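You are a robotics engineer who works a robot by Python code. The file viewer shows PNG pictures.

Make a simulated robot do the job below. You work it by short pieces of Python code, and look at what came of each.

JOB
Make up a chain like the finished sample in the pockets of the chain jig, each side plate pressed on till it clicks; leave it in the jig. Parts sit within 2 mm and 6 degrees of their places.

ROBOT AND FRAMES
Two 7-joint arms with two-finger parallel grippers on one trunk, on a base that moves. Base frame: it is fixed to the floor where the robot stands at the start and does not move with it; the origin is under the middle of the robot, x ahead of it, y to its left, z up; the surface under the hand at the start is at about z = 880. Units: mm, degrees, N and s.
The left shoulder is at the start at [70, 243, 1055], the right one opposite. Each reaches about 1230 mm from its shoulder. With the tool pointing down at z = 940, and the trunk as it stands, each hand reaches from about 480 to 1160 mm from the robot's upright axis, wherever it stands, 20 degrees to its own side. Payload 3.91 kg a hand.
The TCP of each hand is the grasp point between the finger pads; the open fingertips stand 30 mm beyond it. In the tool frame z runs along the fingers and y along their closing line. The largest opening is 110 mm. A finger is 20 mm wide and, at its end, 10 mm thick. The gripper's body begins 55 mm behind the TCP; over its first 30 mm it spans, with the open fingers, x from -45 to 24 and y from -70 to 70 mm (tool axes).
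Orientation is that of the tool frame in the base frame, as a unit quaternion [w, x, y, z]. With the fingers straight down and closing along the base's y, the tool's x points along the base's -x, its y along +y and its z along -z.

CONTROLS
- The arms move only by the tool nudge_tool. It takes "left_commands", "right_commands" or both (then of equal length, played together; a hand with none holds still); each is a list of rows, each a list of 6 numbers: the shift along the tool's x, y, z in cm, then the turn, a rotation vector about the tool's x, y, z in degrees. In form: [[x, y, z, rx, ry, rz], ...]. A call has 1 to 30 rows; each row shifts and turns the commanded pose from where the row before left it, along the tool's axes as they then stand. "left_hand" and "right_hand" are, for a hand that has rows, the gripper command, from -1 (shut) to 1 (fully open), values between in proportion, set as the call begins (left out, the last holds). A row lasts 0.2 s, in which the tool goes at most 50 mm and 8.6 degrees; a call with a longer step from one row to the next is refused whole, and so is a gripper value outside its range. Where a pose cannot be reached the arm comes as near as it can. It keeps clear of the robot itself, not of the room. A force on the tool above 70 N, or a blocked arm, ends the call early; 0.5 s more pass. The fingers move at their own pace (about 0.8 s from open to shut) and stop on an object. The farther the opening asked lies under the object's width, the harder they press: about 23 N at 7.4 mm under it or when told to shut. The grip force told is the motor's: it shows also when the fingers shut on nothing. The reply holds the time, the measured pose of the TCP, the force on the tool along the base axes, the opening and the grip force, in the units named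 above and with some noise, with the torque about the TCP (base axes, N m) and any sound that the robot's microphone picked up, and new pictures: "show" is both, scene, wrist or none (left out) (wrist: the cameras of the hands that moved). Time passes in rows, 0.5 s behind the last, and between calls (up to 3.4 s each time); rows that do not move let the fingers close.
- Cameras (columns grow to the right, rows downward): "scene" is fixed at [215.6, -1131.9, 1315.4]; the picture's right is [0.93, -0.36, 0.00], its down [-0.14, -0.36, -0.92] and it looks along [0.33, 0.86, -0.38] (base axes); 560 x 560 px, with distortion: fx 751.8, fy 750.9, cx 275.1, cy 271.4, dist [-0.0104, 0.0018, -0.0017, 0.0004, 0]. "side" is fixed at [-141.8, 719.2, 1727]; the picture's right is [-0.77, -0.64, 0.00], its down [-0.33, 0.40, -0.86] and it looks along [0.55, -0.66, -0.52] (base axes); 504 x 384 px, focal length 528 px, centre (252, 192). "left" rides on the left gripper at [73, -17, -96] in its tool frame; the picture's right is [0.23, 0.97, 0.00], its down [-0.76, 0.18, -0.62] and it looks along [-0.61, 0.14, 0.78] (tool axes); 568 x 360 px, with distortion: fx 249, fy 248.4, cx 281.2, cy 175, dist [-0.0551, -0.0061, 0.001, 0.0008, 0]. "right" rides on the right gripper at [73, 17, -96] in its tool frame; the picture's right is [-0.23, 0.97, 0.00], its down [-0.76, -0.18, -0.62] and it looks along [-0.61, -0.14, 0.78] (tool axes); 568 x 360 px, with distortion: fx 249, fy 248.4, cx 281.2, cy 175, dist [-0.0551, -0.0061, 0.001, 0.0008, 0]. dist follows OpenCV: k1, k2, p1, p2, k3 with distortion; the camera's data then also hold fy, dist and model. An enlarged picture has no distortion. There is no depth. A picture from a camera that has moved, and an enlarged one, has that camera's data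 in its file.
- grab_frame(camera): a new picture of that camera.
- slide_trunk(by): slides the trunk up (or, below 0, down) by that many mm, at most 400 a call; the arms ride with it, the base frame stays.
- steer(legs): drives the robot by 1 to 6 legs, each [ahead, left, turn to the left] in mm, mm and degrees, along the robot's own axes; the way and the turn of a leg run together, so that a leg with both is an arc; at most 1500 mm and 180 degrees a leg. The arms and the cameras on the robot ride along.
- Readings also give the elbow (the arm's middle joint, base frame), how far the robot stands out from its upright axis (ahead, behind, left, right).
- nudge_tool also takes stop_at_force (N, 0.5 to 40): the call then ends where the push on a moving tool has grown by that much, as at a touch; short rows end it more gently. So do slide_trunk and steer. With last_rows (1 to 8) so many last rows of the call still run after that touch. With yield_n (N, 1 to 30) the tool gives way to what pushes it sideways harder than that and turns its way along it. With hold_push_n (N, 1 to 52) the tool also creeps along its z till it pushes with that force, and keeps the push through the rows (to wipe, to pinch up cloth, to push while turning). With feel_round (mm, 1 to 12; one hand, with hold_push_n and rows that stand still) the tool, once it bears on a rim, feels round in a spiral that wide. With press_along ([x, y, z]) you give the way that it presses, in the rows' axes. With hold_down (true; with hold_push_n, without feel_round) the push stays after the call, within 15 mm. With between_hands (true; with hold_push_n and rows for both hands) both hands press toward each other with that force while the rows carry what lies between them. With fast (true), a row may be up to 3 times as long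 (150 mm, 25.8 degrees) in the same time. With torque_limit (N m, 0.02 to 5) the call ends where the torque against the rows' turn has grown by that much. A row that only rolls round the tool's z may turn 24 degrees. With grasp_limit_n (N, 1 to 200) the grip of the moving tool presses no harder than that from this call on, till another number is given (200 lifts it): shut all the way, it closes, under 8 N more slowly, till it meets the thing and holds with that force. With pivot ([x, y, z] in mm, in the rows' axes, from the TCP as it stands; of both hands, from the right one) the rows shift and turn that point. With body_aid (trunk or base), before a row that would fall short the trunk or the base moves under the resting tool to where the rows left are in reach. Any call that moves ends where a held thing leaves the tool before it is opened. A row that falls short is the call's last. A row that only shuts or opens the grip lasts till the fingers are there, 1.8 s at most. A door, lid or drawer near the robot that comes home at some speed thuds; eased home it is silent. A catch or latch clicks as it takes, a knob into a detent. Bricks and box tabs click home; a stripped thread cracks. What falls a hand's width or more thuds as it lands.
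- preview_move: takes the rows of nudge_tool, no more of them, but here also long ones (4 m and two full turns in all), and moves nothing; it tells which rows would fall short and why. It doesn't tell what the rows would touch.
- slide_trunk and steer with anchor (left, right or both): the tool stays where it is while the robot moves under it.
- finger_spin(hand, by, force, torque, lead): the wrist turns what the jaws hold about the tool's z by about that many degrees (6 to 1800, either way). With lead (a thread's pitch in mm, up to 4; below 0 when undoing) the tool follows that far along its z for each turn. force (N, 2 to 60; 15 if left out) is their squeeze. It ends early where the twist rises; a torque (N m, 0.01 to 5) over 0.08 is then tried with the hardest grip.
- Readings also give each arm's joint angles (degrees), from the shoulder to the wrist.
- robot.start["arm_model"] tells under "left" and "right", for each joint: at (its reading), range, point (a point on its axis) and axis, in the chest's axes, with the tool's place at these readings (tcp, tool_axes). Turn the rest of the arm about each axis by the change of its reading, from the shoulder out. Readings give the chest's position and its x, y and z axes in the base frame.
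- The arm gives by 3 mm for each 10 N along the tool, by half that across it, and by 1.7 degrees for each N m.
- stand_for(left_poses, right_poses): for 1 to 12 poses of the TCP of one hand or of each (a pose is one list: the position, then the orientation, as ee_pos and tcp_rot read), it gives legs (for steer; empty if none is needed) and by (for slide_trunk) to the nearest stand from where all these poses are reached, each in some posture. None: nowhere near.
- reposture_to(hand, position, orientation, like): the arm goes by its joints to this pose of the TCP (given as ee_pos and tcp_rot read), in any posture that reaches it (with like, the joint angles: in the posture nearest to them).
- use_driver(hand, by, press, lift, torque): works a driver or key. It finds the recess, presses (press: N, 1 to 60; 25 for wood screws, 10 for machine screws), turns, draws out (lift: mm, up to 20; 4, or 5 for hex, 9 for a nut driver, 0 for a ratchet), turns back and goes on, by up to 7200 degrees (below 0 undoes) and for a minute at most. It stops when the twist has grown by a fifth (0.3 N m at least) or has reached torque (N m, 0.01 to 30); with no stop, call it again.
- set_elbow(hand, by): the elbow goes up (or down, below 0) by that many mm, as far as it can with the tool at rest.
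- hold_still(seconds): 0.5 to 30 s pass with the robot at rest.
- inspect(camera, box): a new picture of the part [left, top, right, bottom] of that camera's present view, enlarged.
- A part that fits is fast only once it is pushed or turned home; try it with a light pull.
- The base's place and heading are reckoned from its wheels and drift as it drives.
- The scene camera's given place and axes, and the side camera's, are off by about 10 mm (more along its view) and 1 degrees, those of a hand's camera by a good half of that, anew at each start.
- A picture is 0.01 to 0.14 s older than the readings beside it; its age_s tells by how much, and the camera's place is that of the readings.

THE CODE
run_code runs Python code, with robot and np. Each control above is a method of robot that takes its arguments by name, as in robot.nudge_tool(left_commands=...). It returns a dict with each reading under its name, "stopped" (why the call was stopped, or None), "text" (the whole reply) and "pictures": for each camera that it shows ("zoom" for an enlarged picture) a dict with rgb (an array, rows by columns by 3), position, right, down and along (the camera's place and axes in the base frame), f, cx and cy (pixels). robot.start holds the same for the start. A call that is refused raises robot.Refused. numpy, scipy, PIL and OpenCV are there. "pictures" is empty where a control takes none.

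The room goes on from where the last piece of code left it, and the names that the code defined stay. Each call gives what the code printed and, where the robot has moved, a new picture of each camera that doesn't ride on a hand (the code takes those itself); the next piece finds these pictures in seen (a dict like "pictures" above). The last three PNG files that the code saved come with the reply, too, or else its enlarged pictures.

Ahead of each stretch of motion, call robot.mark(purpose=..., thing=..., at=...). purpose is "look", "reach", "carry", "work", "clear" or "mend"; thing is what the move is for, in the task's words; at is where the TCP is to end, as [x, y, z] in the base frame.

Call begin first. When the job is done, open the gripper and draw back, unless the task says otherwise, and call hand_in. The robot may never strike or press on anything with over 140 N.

Request:
begin()

```text
The code runs in /workdir/runs/start0.
time_s: 0.0
left_ee_pos: [766.4, 66.8, 1129.4]
left_tcp_rot: [-0.001, 0.001, 1.0, 0.001]
left_contact_force: [-0.4, 0.5, -0.2]
left_wrist_torque: [-0.02, -0.02, 0.01]
left_gripper_width: 109.9
left_gripper_force: 0.2
left_joint angles: [94.2, 29.0, -66.0, 95.1, 96.2, -115.3, 68.3]
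left_elbow: [556.8, 473.6, 1105.3]
right_ee_pos: [594.5, -638.5, 1212.1]
right_tcp_rot: [0.001, 0.0, 1.0, 0.0]
right_contact_force: [-0.2, 0.7, -0.9]
right_wrist_torque: [0.04, 0.01, -0.01]
right_gripper_width: 110.0
right_gripper_force: 0.1
right_joint angles: [0.7, 115.7, 15.6, 98.5, 118.1, -100.4, 14.5]
right_elbow: [101.5, -725.9, 1300.3]
trunk travel left (down, up): [-500.0, 440.0]
robot x, y, heading: [-3.0, 0.8, -0.0]
stands out: [827.0, 270.0, 566.0, 819.0]
chest position: [8.5, -3.6, 1055.6]
chest axes: [[1.0, 0.0, -0.0082], [0.0, 1.0, 0.0031], [0.0082, -0.0031, 1.0]]
at 0 s; pictures: scene, side
```

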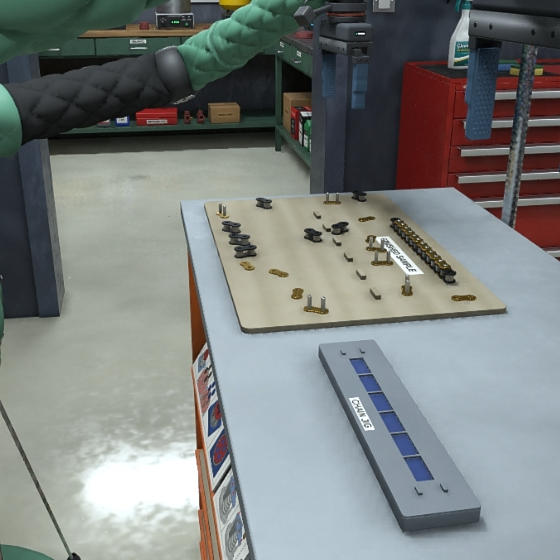

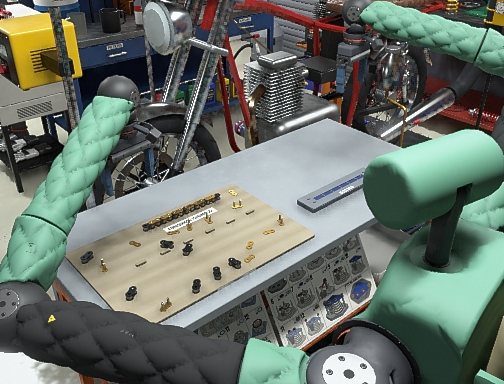

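```python
from PIL import Image
import cv2
def save(p,name,scale=1):
    im=Image.fromarray(p['rgb'].astype(np.uint8))
    if scale!=1: im=im.resize((int(im.width*scale),int(im.height*scale)),Image.LANCZOS)
    im.save(name)
print(robot.start.keys())
print(robot.start['arm_model'])
a=robot.inspect(camera='scene',box=[190,170,520,340]); 
print({k:(v if k!='rgb' else v.shape) for k,v in a['pictures']['zoom'].items()})
save(a['pictures']['zoom'],'a.png')
b=robot.inspect(camera='scene',box=[300,330,500,540]); save(b['pictures']['zoom'],'b.png')
c=robot.grab_frame(camera='left'); save(c['pictures']['left'],'c.png',2)
print({k:(v if k!='rgb' else v.shape) for k,v in c['pictures']['left'].items()})
```

```text
dict_keys(['stopped', 'text', 'time_s', 'left_ee_pos', 'left_tcp_rot', 'left_contact_force', 'left_wrist_torque', 'left_gripper_width', 'left_gripper_force', 'left_joint angles', 'left_elbow', 'right_ee_pos', 'right_tcp_rot', 'right_contact_force', 'right_wrist_torque', 'right_gripper_width', 'right_gripper_force', 'right_joint angles', 'right_elbow', 'trunk travel left (down, up)', 'robot x, y, heading', 'stands out', 'chest position', 'chest axes', 'pictures', 'arm_model'])
{'left': {'at': [94.21, 29.0, -65.98, 95.15, 96.19, -115.28, 68.27], 'range': [[-66.0, 170.0], [-23.0, 147.0], [-147.0, 147.0], [2.0, 144.0], [-164.0, 164.0], [-115.0, 115.0], [-172.0, 172.0]], 'point': [[61.4, 159.2, 0.7], [61.4, 245.8, 0.5], [202.8, 324.5, 11.8], [548.0, 478.5, 54.8], [634.0, 359.9, 128.5], [745.4, 75.5, 276.6], [746.2, 75.3, 221.6]], 'axis': [[0.0, -1.0, 0.0031], [-0.0816, 0.0031, 0.9967], [-0.8717, -0.485, -0.0699], [0.2712, -0.3589, -0.8931], [-0.3282, 0.8378, -0.4363], [-0.9288, -0.3704, -0.0125], [-0.0154, 0.0049, 0.9999]], 'slides': [False, False, False, False, False, False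, False], 'tcp': [748.3, 74.6, 86.7], 'tool_axes': [[-0.9999, -0.0001, -0.0154], [0.0, 1.0, -0.0049], [0.0154, -0.0049, -0.9999]]}, 'right': {'at': [0.68, 115.73, 15.56, 98.47, 118.11, -100.36, 14.54], 'range': [[-66.0, 170.0], [-23.0, 147.0], [-147.0, 147.0], [2.0, 144.0], [-164.0, 164.0], [-115.0, 115.0], [-172.0, 172.0]], 'point': [[61.4, -152.6, 1.7], [61.4, -239.2, 2.0], [60.0, -385.1, 72.9], [92.2, -721.3, 247.9], [248.8, -714.0, 296.3], [571.0, -629.6, 361.9], [571.8, -629.9, 306.9]], 'axis': [[0.0, -1.0, 0.0031], [-0.9998, 0.0, -0.02], [-0.0087, -0.8995, 0.4369], [-0.2855, 0.4209, 0.861], [0.9492, 0.2485, 0.1933], [0.2514, -0.9678, 0.0093], [0.0157, -0.0055, -0.9999]], 'slides': [False, False, False, False, False, False, False], 'tcp': [573.9, -630.7, 171.9], 'tool_axes': [[-0.9999, -0.0005, -0.0157], [-0.0004, 1.0, -0.0056], [0.0157, -0.0055, -0.9999]]}}
{'position': array([  215.6, -1131.9,  1315.4]), 'right': array([ 0.9341, -0.3571,  0.    ]), 'down': array([-0.1373, -0.3591, -0.9231]), 'along': array([ 0.3296,  0.8623, -0.3845]), 'f': 1274.7, 'cx': 144.3, 'cy': 307.5, 'age_s': 0.091, 'rgb': (560, 560, 3)}
{'position': array([ 694. ,   49.7, 1223.6]), 'right': array([-0.2256,  0.9742,  0.0017]), 'down': array([0.7623, 0.1755, 0.623 ]), 'along': array([ 0.6067,  0.1417, -0.7822]), 'f': 249.0, 'cx': 281.2, 'cy': 175.0, 'fy': 248.4, 'dist': array([-0.0551, -0.0061,  0.001 ,  0.0008,  0.    ]), 'model': 'radial', 'age_s': 0.092, 'rgb': (360, 568, 3)}
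at 0 s; pictures: a.png, b.png, c.png
```

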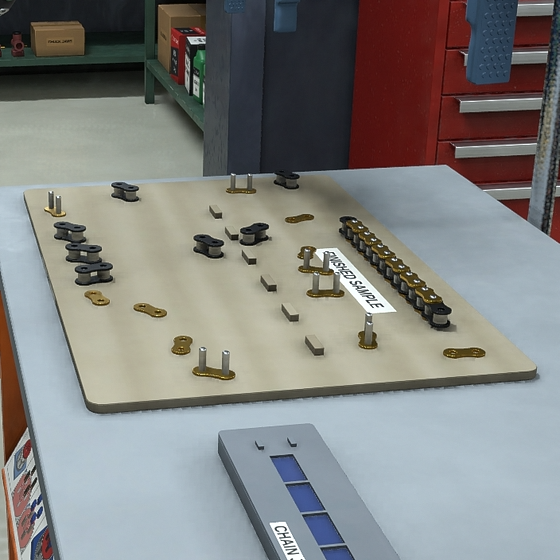

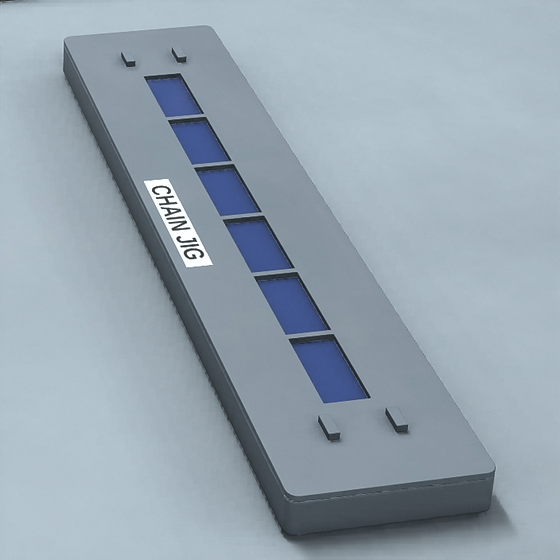

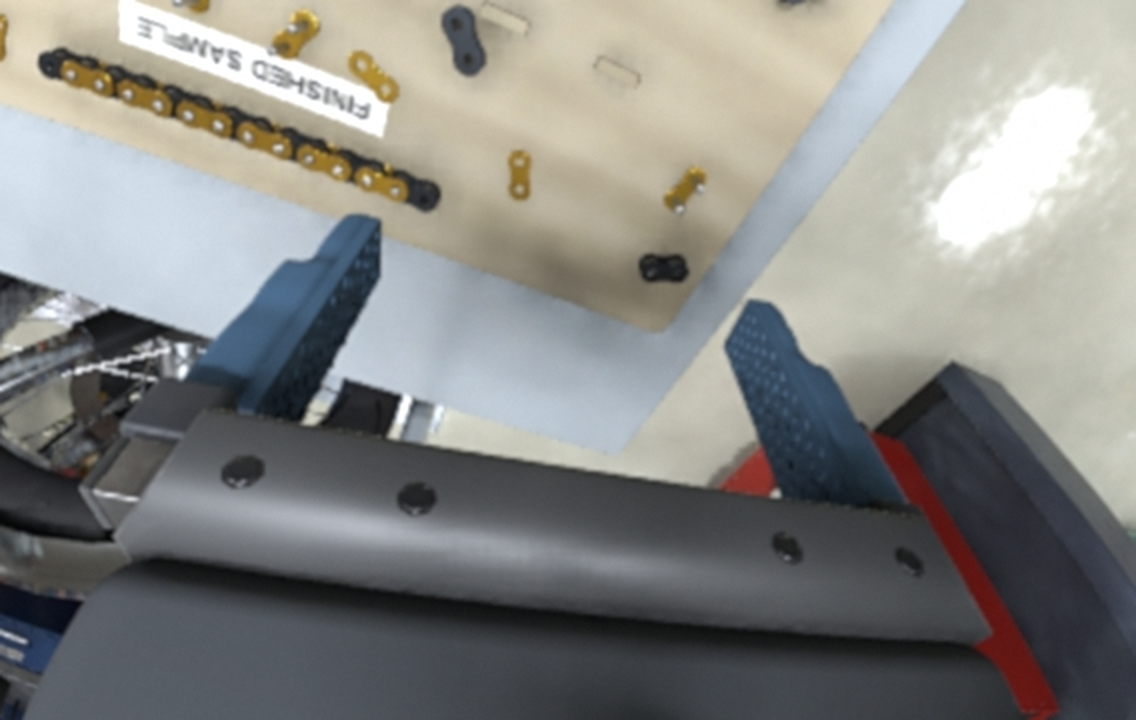

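```python
P={}
def zoom(cam,box,name=None,scale=1):
    a=robot.inspect(camera=cam,box=box)['pictures']['zoom']
    if name: 
        save(a,name+'.png',scale); P[name]=a
    return a
z=zoom('scene',[375,205,470,300],'s_sample',1.6)
z=zoom('left',[0,0,240,130],'l_sample',2)
r=robot.grab_frame(camera='right'); P['r0']=r['pictures']['right']; save(P['r0'],'r0.png',2)
P['l0']=c['pictures']['left']
print(z['rgb'].shape)
```

```text
(357, 568, 3)
at 0 s; pictures: s_sample.png, l_sample.png, r0.png
```

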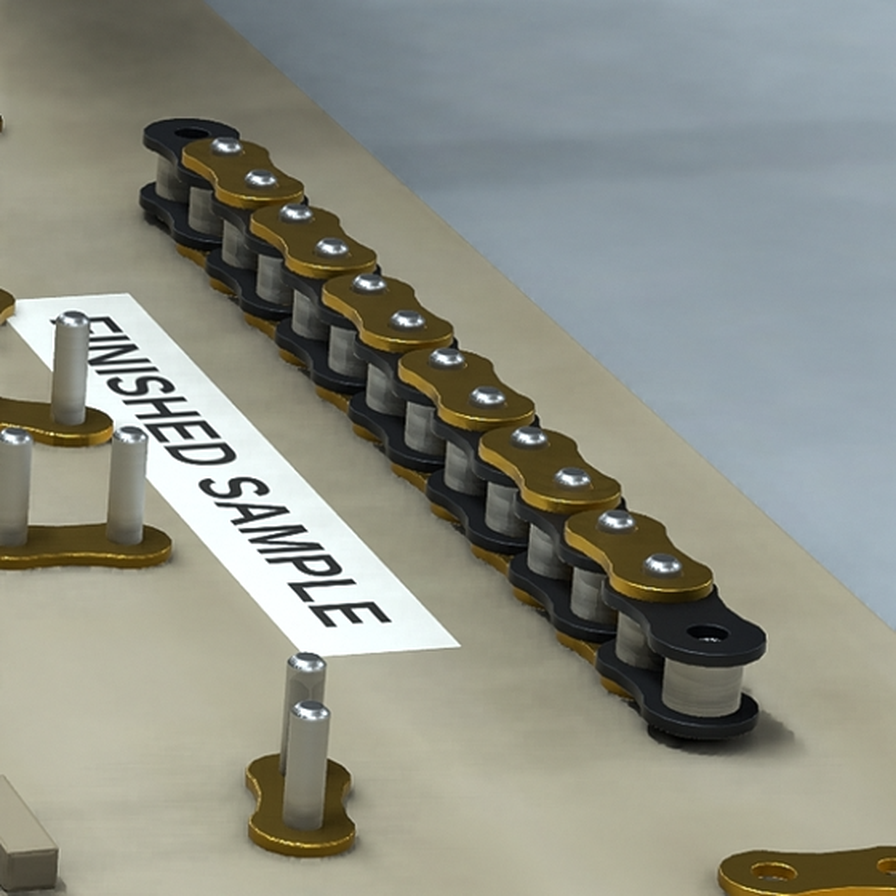

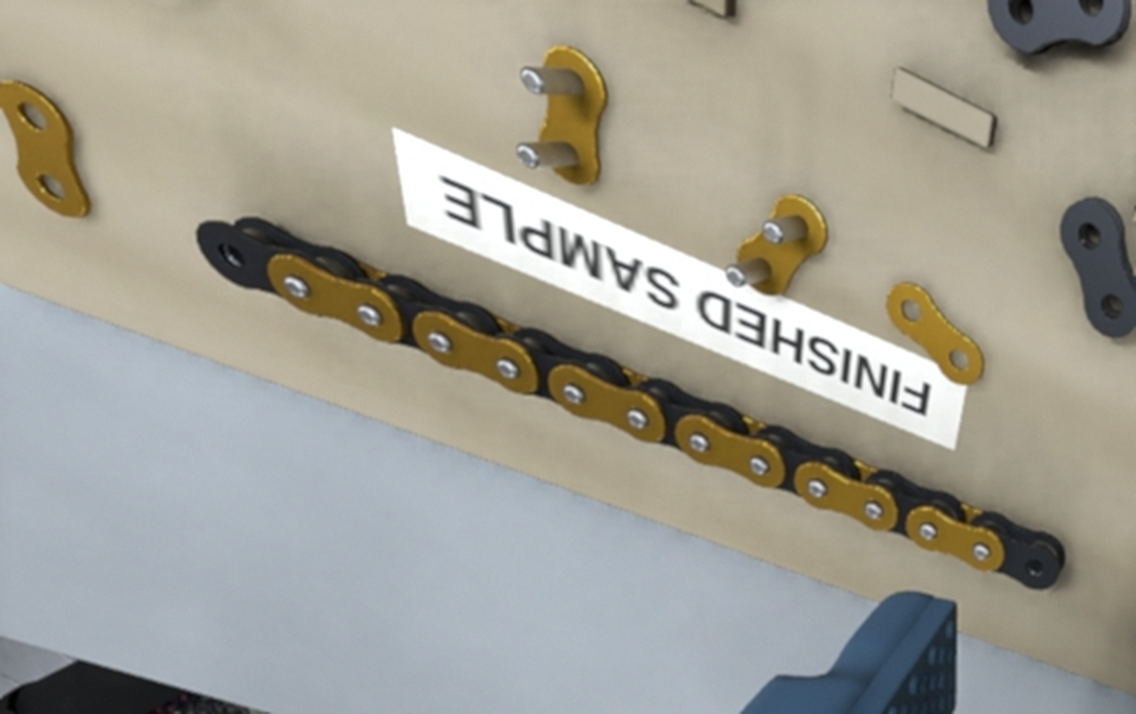

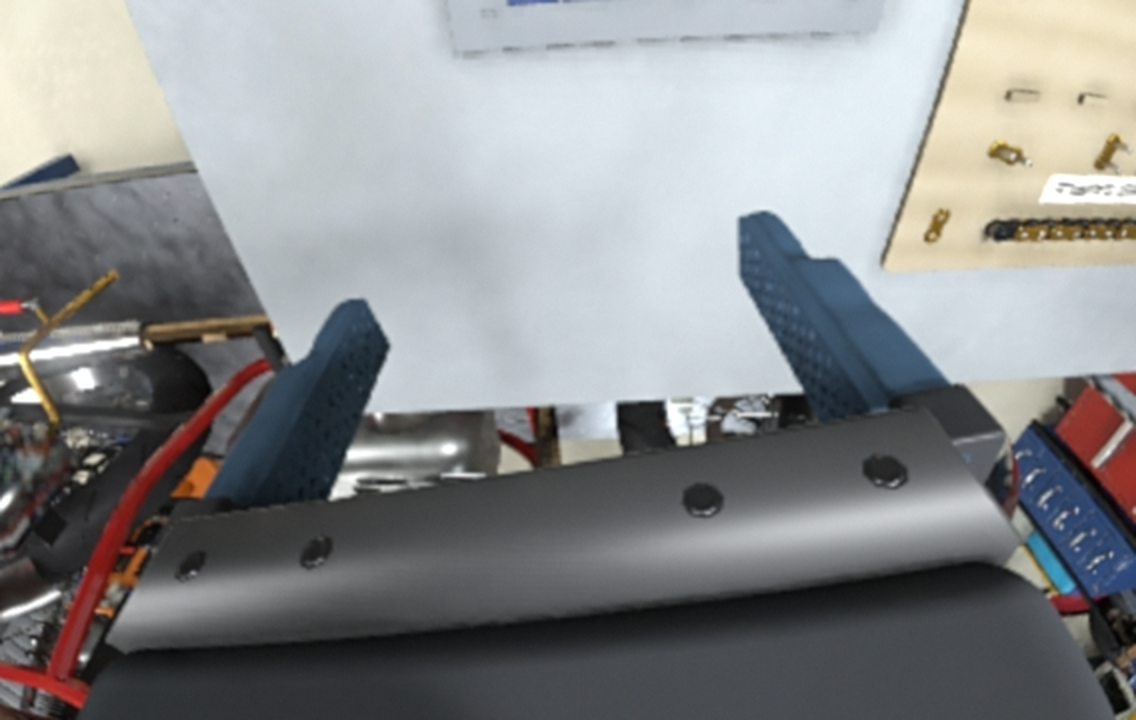

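```python
z=zoom('side',[60,170,330,330],'side_board',2)
z=zoom('side',[285,150,385,225],'side_jig',2)
z=zoom('scene',[205,185,345,325],'s_left',1.8)
```

```text
at 0 s; pictures: side_board.png, side_jig.png, s_left.png
```

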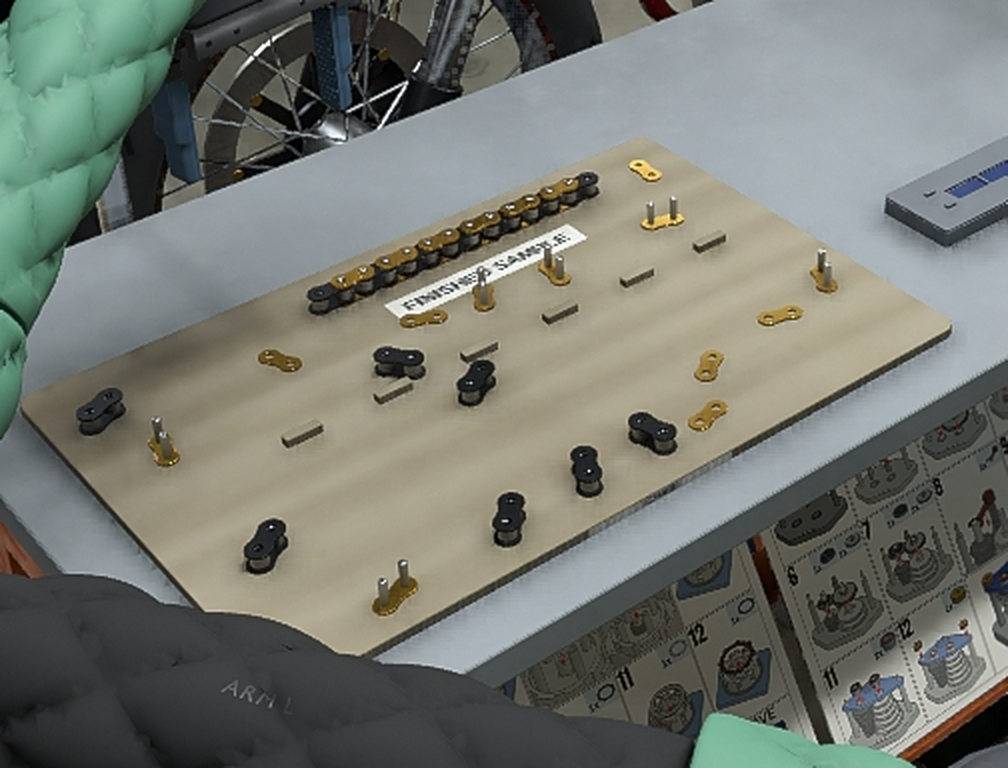

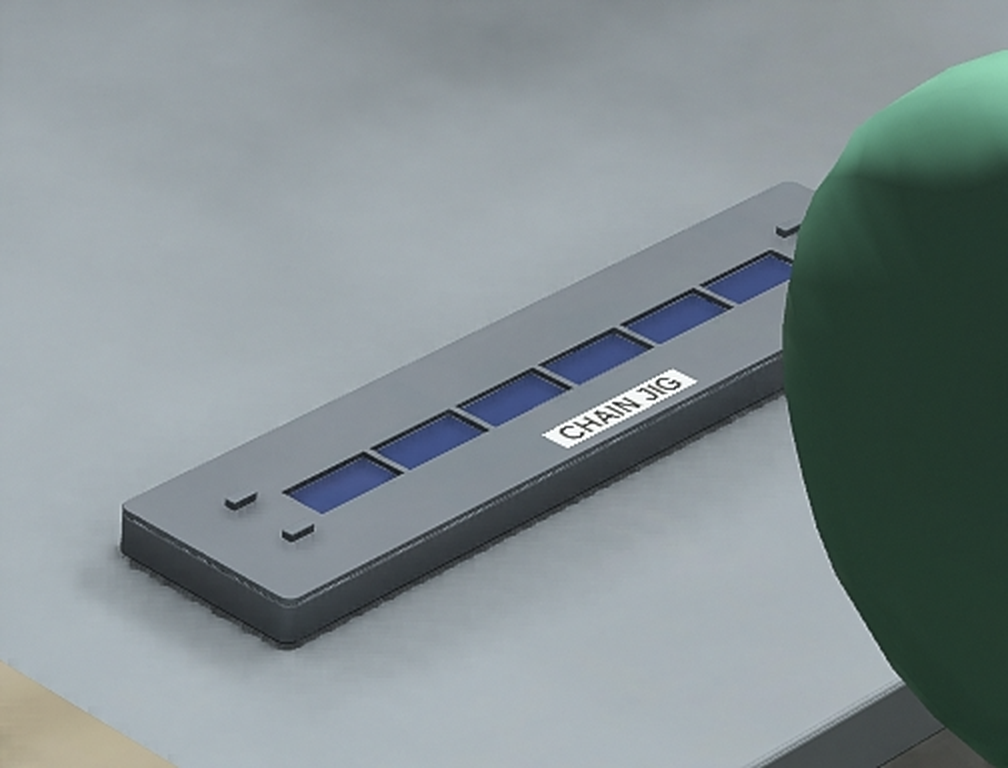

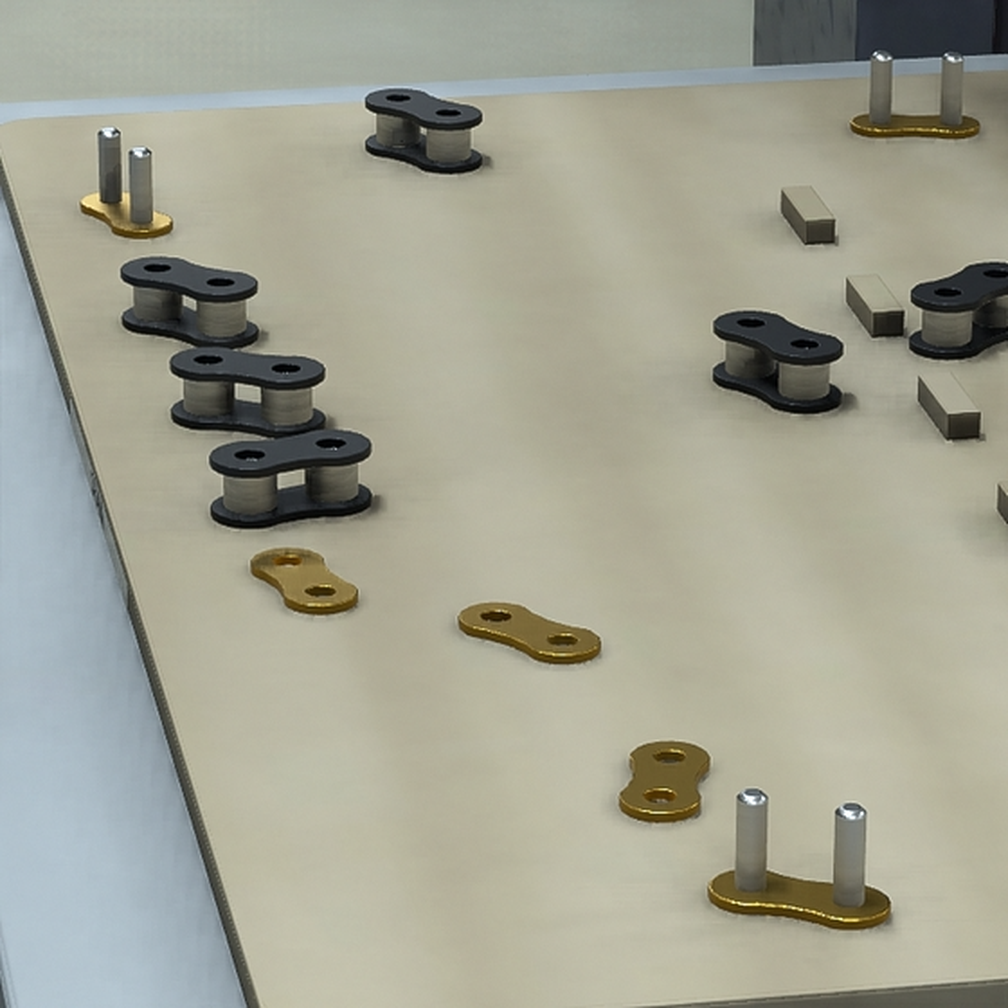

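```python
from scipy.spatial.transform import Rotation as Rot
from scipy.optimize import least_squares
np.set_printoptions(precision=2,suppress=True,linewidth=160)
def camR(p): return np.stack([p['right'],p['down'],p['along']],1)
def ray(p,uv):
    uv=np.asarray(uv,float)
    f=p['f']; fy=p.get('fy',f)
    if p.get('dist') is not None:
        K=np.array([[f,0,p['cx']],[0,fy,p['cy']],[0,0,1.]])
        xy=cv2.undistortPoints(uv.reshape(1,1,2),K,np.asarray(p['dist'],float)).ravel()
    else: xy=np.array([(uv[0]-p['cx'])/f,(uv[1]-p['cy'])/fy])
    d=camR(p)@np.array([xy[0],xy[1],1]); return np.asarray(p['position'],float),d/np.linalg.norm(d)
def onz(p,uv,z):
    o,d=ray(p,uv); return o+d*(z-o[2])/d[2]
def proj(p,X):
    X=np.atleast_2d(np.asarray(X,float)); Y=(X-p['position'])@camR(p)
    x=Y[:,0]/Y[:,2]; y=Y[:,1]/Y[:,2]
    if p.get('dist') is not None:
        k1,k2,p1,p2,k3=p['dist']; r2=x*x+y*y; s=1+k1*r2+k2*r2**2+k3*r2**3
        x,y=x*s+2*p1*x*y+p2*(r2+2*x*x), y*s+p1*(r2+2*y*y)+2*p2*x*y
    return np.stack([p['f']*x+p['cx'],p.get('fy',p['f'])*y+p['cy']],1)
def tri(obs):
    A=np.zeros((3,3));b=np.zeros(3)
    for p,uv in obs:
        o,d=ray(p,uv);M=np.eye(3)-np.outer(d,d);A+=M;b+=M@o
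    X=np.linalg.solve(A,b)
    return X,[round(float(np.linalg.norm(np.cross(X-ray(p,uv)[0],ray(p,uv)[1]))),1) for p,uv in obs]
P['a']=a['pictures']['zoom'];P['b']=b['pictures']['zoom']
sl=P['s_left'];sb=P['side_board']
pairs={'pin6':((752/1.8,795/1.8),(821/2,251/2)),'pin6b':((850/1.8,808/1.8),(828/2,262/2)),
'pin1':((109/1.8,131/1.8),(383/2,581/2)),'pin1b':((140/1.8,151/1.8),(404/2,562/2)),
'pl1':((305/1.8,576/1.8),(708/2,414/2)),'pl2':((529/1.8,628/1.8),(710/2,364/2)),'pl3':((664/1.8,776/1.8),(780/2,315/2))}
for k,(u,v) in pairs.items(): print(k,tri([(sl,u),(sb,v)]))
print('jig corner',tri([(P['b'],(64,40)),(P['side_jig'],(290/2,600/2))]))
print('jig corner2',tri([(P['b'],(210,27)),(P['side_jig'],(123/2,508/2))]))
print('pocket',tri([(P['b'],(144,76)),(P['side_jig'],(322/2,513/2))]))
print('pocket',tri([(P['b'],(181,73)),(P['side_jig'],(283/2,493/2))]))
for k in P: print(k,{kk:(v if kk!='rgb' else v.shape) for kk,v in P[k].items() if kk in('f','cx','cy','rgb')})
```

```text
pin6 (array([ 588.52, -291.49,  900.42]), [3.2, 3.2])
pin6b (array([ 596.33, -301.15,  892.41]), [7.3, 7.3])
pin1 (array([593.82, 154.28, 891.97]), [5.3, 5.3])
pin1b (array([596.16, 134.71, 892.18]), [5.2, 5.2])
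pl1 (array([ 556.42, -112.7 ,  876.02]), [3.7, 3.7])
pl2 (array([ 591.18, -157.29,  876.49]), [3.2, 3.2])
pl3 (array([ 589.16, -236.88,  876.6 ]), [2.8, 2.8])
jig corner (array([ 549.87, -401.82,  884.2 ]), [1.5, 1.5])
jig corner2 (array([ 617.99, -413.64,  883.53]), [1.8, 1.8])
pocket (array([ 568.35, -446.48,  885.27]), [1.4, 1.4])
pocket (array([ 584.62, -449.55,  884.81]), [1.8, 1.8])
s_sample {'f': 4423.8, 'cx': -587.6, 'cy': 390.6, 'rgb': (560, 560, 3)}
l_sample {'f': 446.7, 'cx': 642.1, 'cy': 420.0, 'rgb': (357, 568, 3)}
r0 {'f': 249.0, 'cx': 281.2, 'cy': 175.0, 'rgb': (360, 568, 3)}
l0 {'f': 249.0, 'cx': 281.2, 'cy': 175.0, 'rgb': (360, 568, 3)}
side_board {'f': 984.7, 'cx': 358.4, 'cy': 83.7, 'rgb': (384, 504, 3)}
side_jig {'f': 2658.7, 'cx': -166.3, 'cy': 214.7, 'rgb': (384, 504, 3)}
s_left {'f': 3003.2, 'cx': 280.4, 'cy': 345.3, 'rgb': (560, 560, 3)}
a {'f': 1274.7, 'cx': 144.3, 'cy': 307.5, 'rgb': (560, 560, 3)}
b {'f': 1991.6, 'cx': -51.8, 'cy': -155.6, 'rgb': (560, 560, 3)}
at 0 s; pictures: none, as the robot has not moved
```

```python
def mosaic(cam,box,tile):
    # stitch enlarged (undistorted) pictures into one pinhole picture
    l,t,r,bm=box; tiles=[]
    tw,th=tile
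    nx=max(1,int(np.ceil((r-l-tw)/(tw*0.9)))+1); ny=max(1,int(np.ceil((bm-t-th)/(th*0.9)))+1)
    for y in np.linspace(t,max(t,bm-th),ny):
        for x in np.linspace(l,max(l,r-tw),nx):
            tiles.append(robot.inspect(camera=cam,box=[int(x),int(y),int(x)+tw,int(y)+th])['pictures']['zoom'])
    F=float(np.median([q['f'] for q in tiles]))
    ext=[]
    for q in tiles:
        h,w=q['rgb'].shape[:2]; s=F/q['f']
        ext.append([-q['cx']*s,-q['cy']*s,(w-q['cx'])*s,(h-q['cy'])*s])
    ext=np.array(ext); x0,y0=ext[:,0].min(),ext[:,1].min(); W=int(ext[:,2].max()-x0); H=int(ext[:,3].max()-y0)
    acc=np.zeros((H,W,3),np.float32); wt=np.zeros((H,W),np.float32)
    for q in tiles:
        h,w=q['rgb'].shape[:2]; s=F/q['f']
        M=np.array([[s,0,-q['cx']*s-x0+0.5*s-0.5],[0,s,-q['cy']*s-y0+0.5*s-0.5]])
        ww=np.minimum.outer(np.minimum(np.arange(h)+1,h-np.arange(h)),np.minimum(np.arange(w)+1,w-np.arange(w))).astype(np.float32)
        W_=cv2.warpAffine(ww,M,(W,H)); acc+=cv2.warpAffine(q['rgb'].astype(np.float32),M,(W,H),flags=cv2.INTER_CUBIC,borderMode=cv2.BORDER_REPLICATE)*W_[...,None]; wt+=W_
    out=dict(tiles[0]); out['rgb']=np.clip(acc/np.maximum(wt,1e-6)[...,None],0,255).astype(np.uint8); out['f']=F; out['cx']=-x0; out['cy']=-y0
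    out['tiles']=[{k:v for k,v in q.items() if k!='rgb'} for q in tiles]
    return out
import time
t=time.time()
P['SB']=mosaic('scene',[195,180,515,340],(94,94)); print(P['SB']['rgb'].shape,time.time()-t)
P['SJ']=mosaic('scene',[310,330,490,540],(94,94)); print(P['SJ']['rgb'].shape)
P['DB']=mosaic('side',[60,175,380,335],(84,64)); print(P['DB']['rgb'].shape)
print([ (q['f'],q['cx'],q['cy']) for q in P['SB']['tiles']])
print(robot.inspect(camera='right',box=[230,0,324,60])['text'])
save(P['SB'],'SB.png');save(P['SJ'],'SJ.png');save(P['DB'],'DB.png')
```

```text
(953, 1905, 3) 4.372189521789551
(1251, 1071, 3)
(960, 1920, 3)
[(4474.5, 476.8, 544.1), (4474.5, 30.8, 544.1), (4474.5, -416.0, 544.1), (4470.5, -867.7, 543.6), (4470.5, 476.9, 151.3), (4470.5, 30.7, 151.3), (4466.6, -414.8, 151.1), (4466.6, -866.9, 150.6)]
5.48 times; it has an f, cx and cy of its own
at 0 s; pictures: SB.png, SJ.png, DB.png
```

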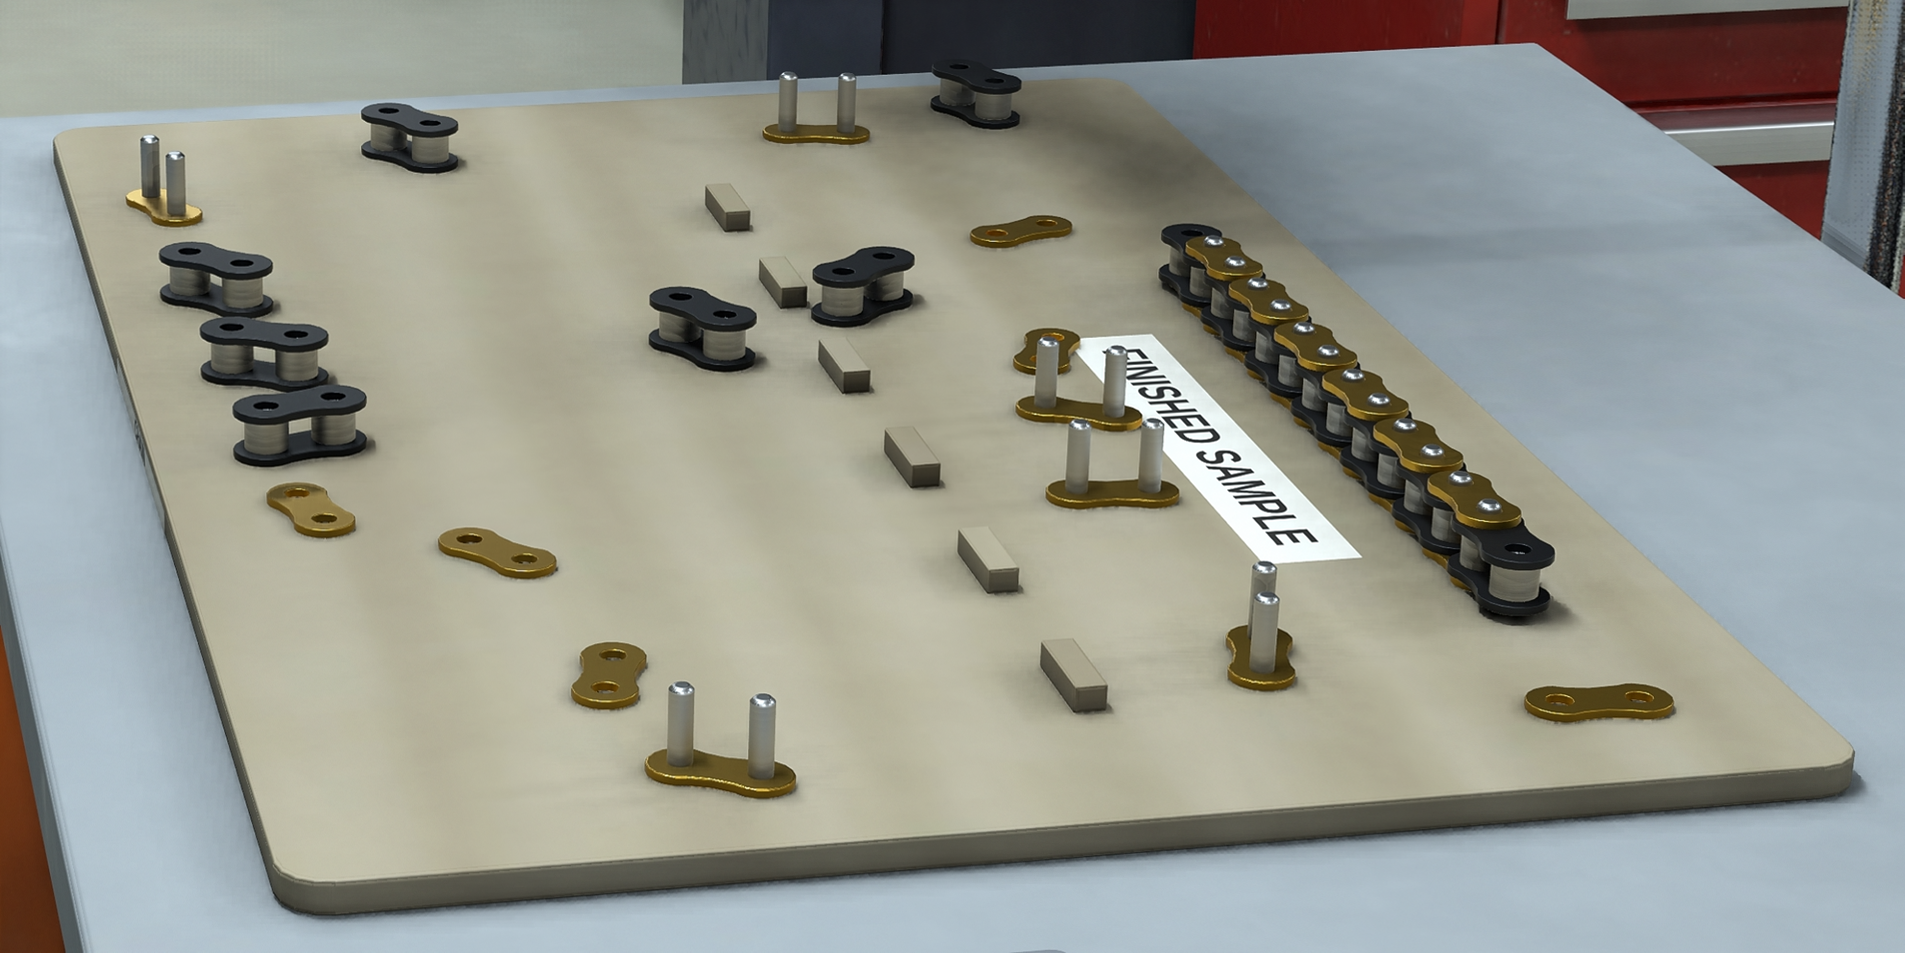

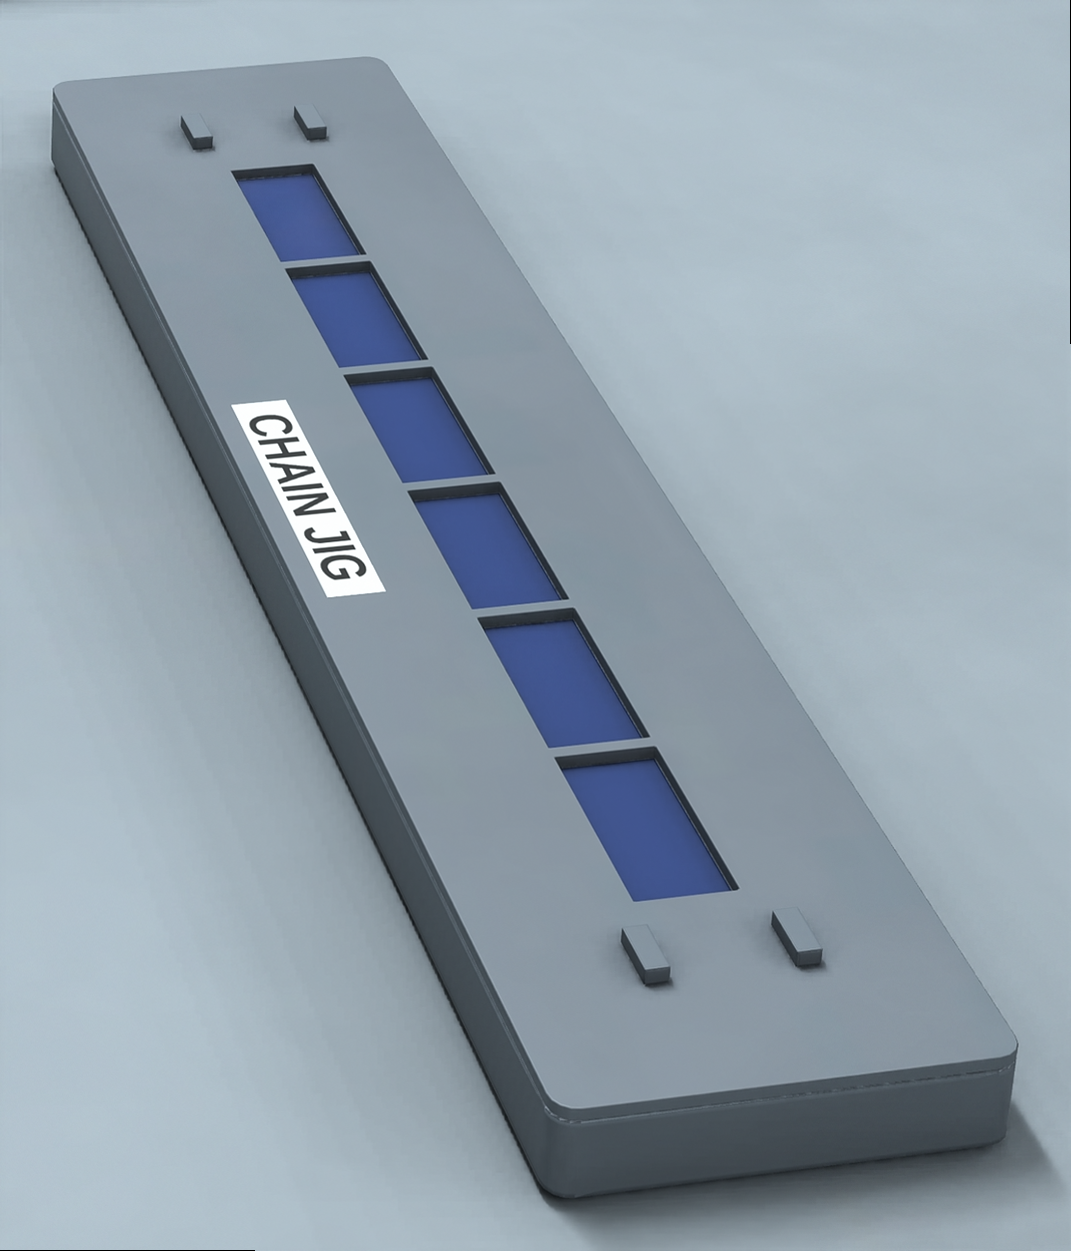

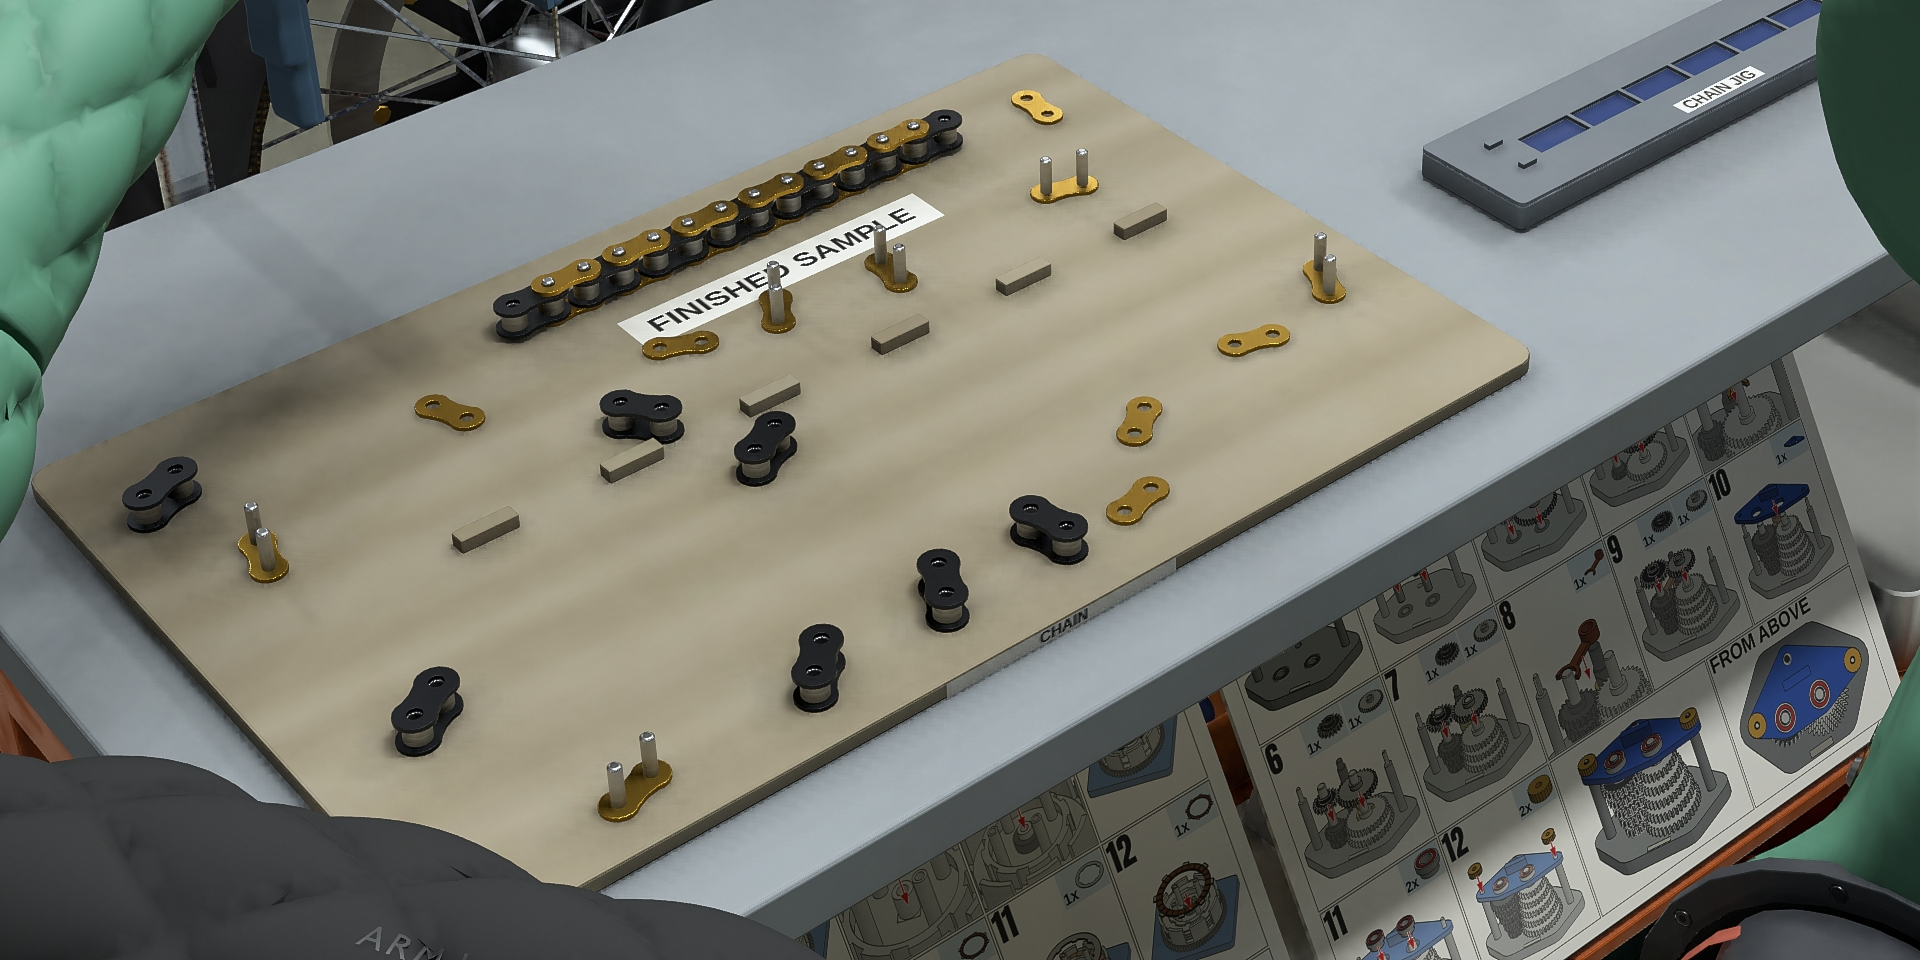

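```python
P['L0']=mosaic('left',[0,0,380,170],(142,90)); print(P['L0']['rgb'].shape,P['L0']['f'])
P['R0']=mosaic('right',[210,0,568,150],(142,90)); print(P['R0']['rgb'].shape,P['R0']['f'])
save(P['L0'],'L0.png');save(P['R0'],'R0.png')
```

```text
(796, 1662, 3) 889.6
(724, 1583, 3) 889.4000000000001
at 0 s; pictures: L0.png, R0.png
```

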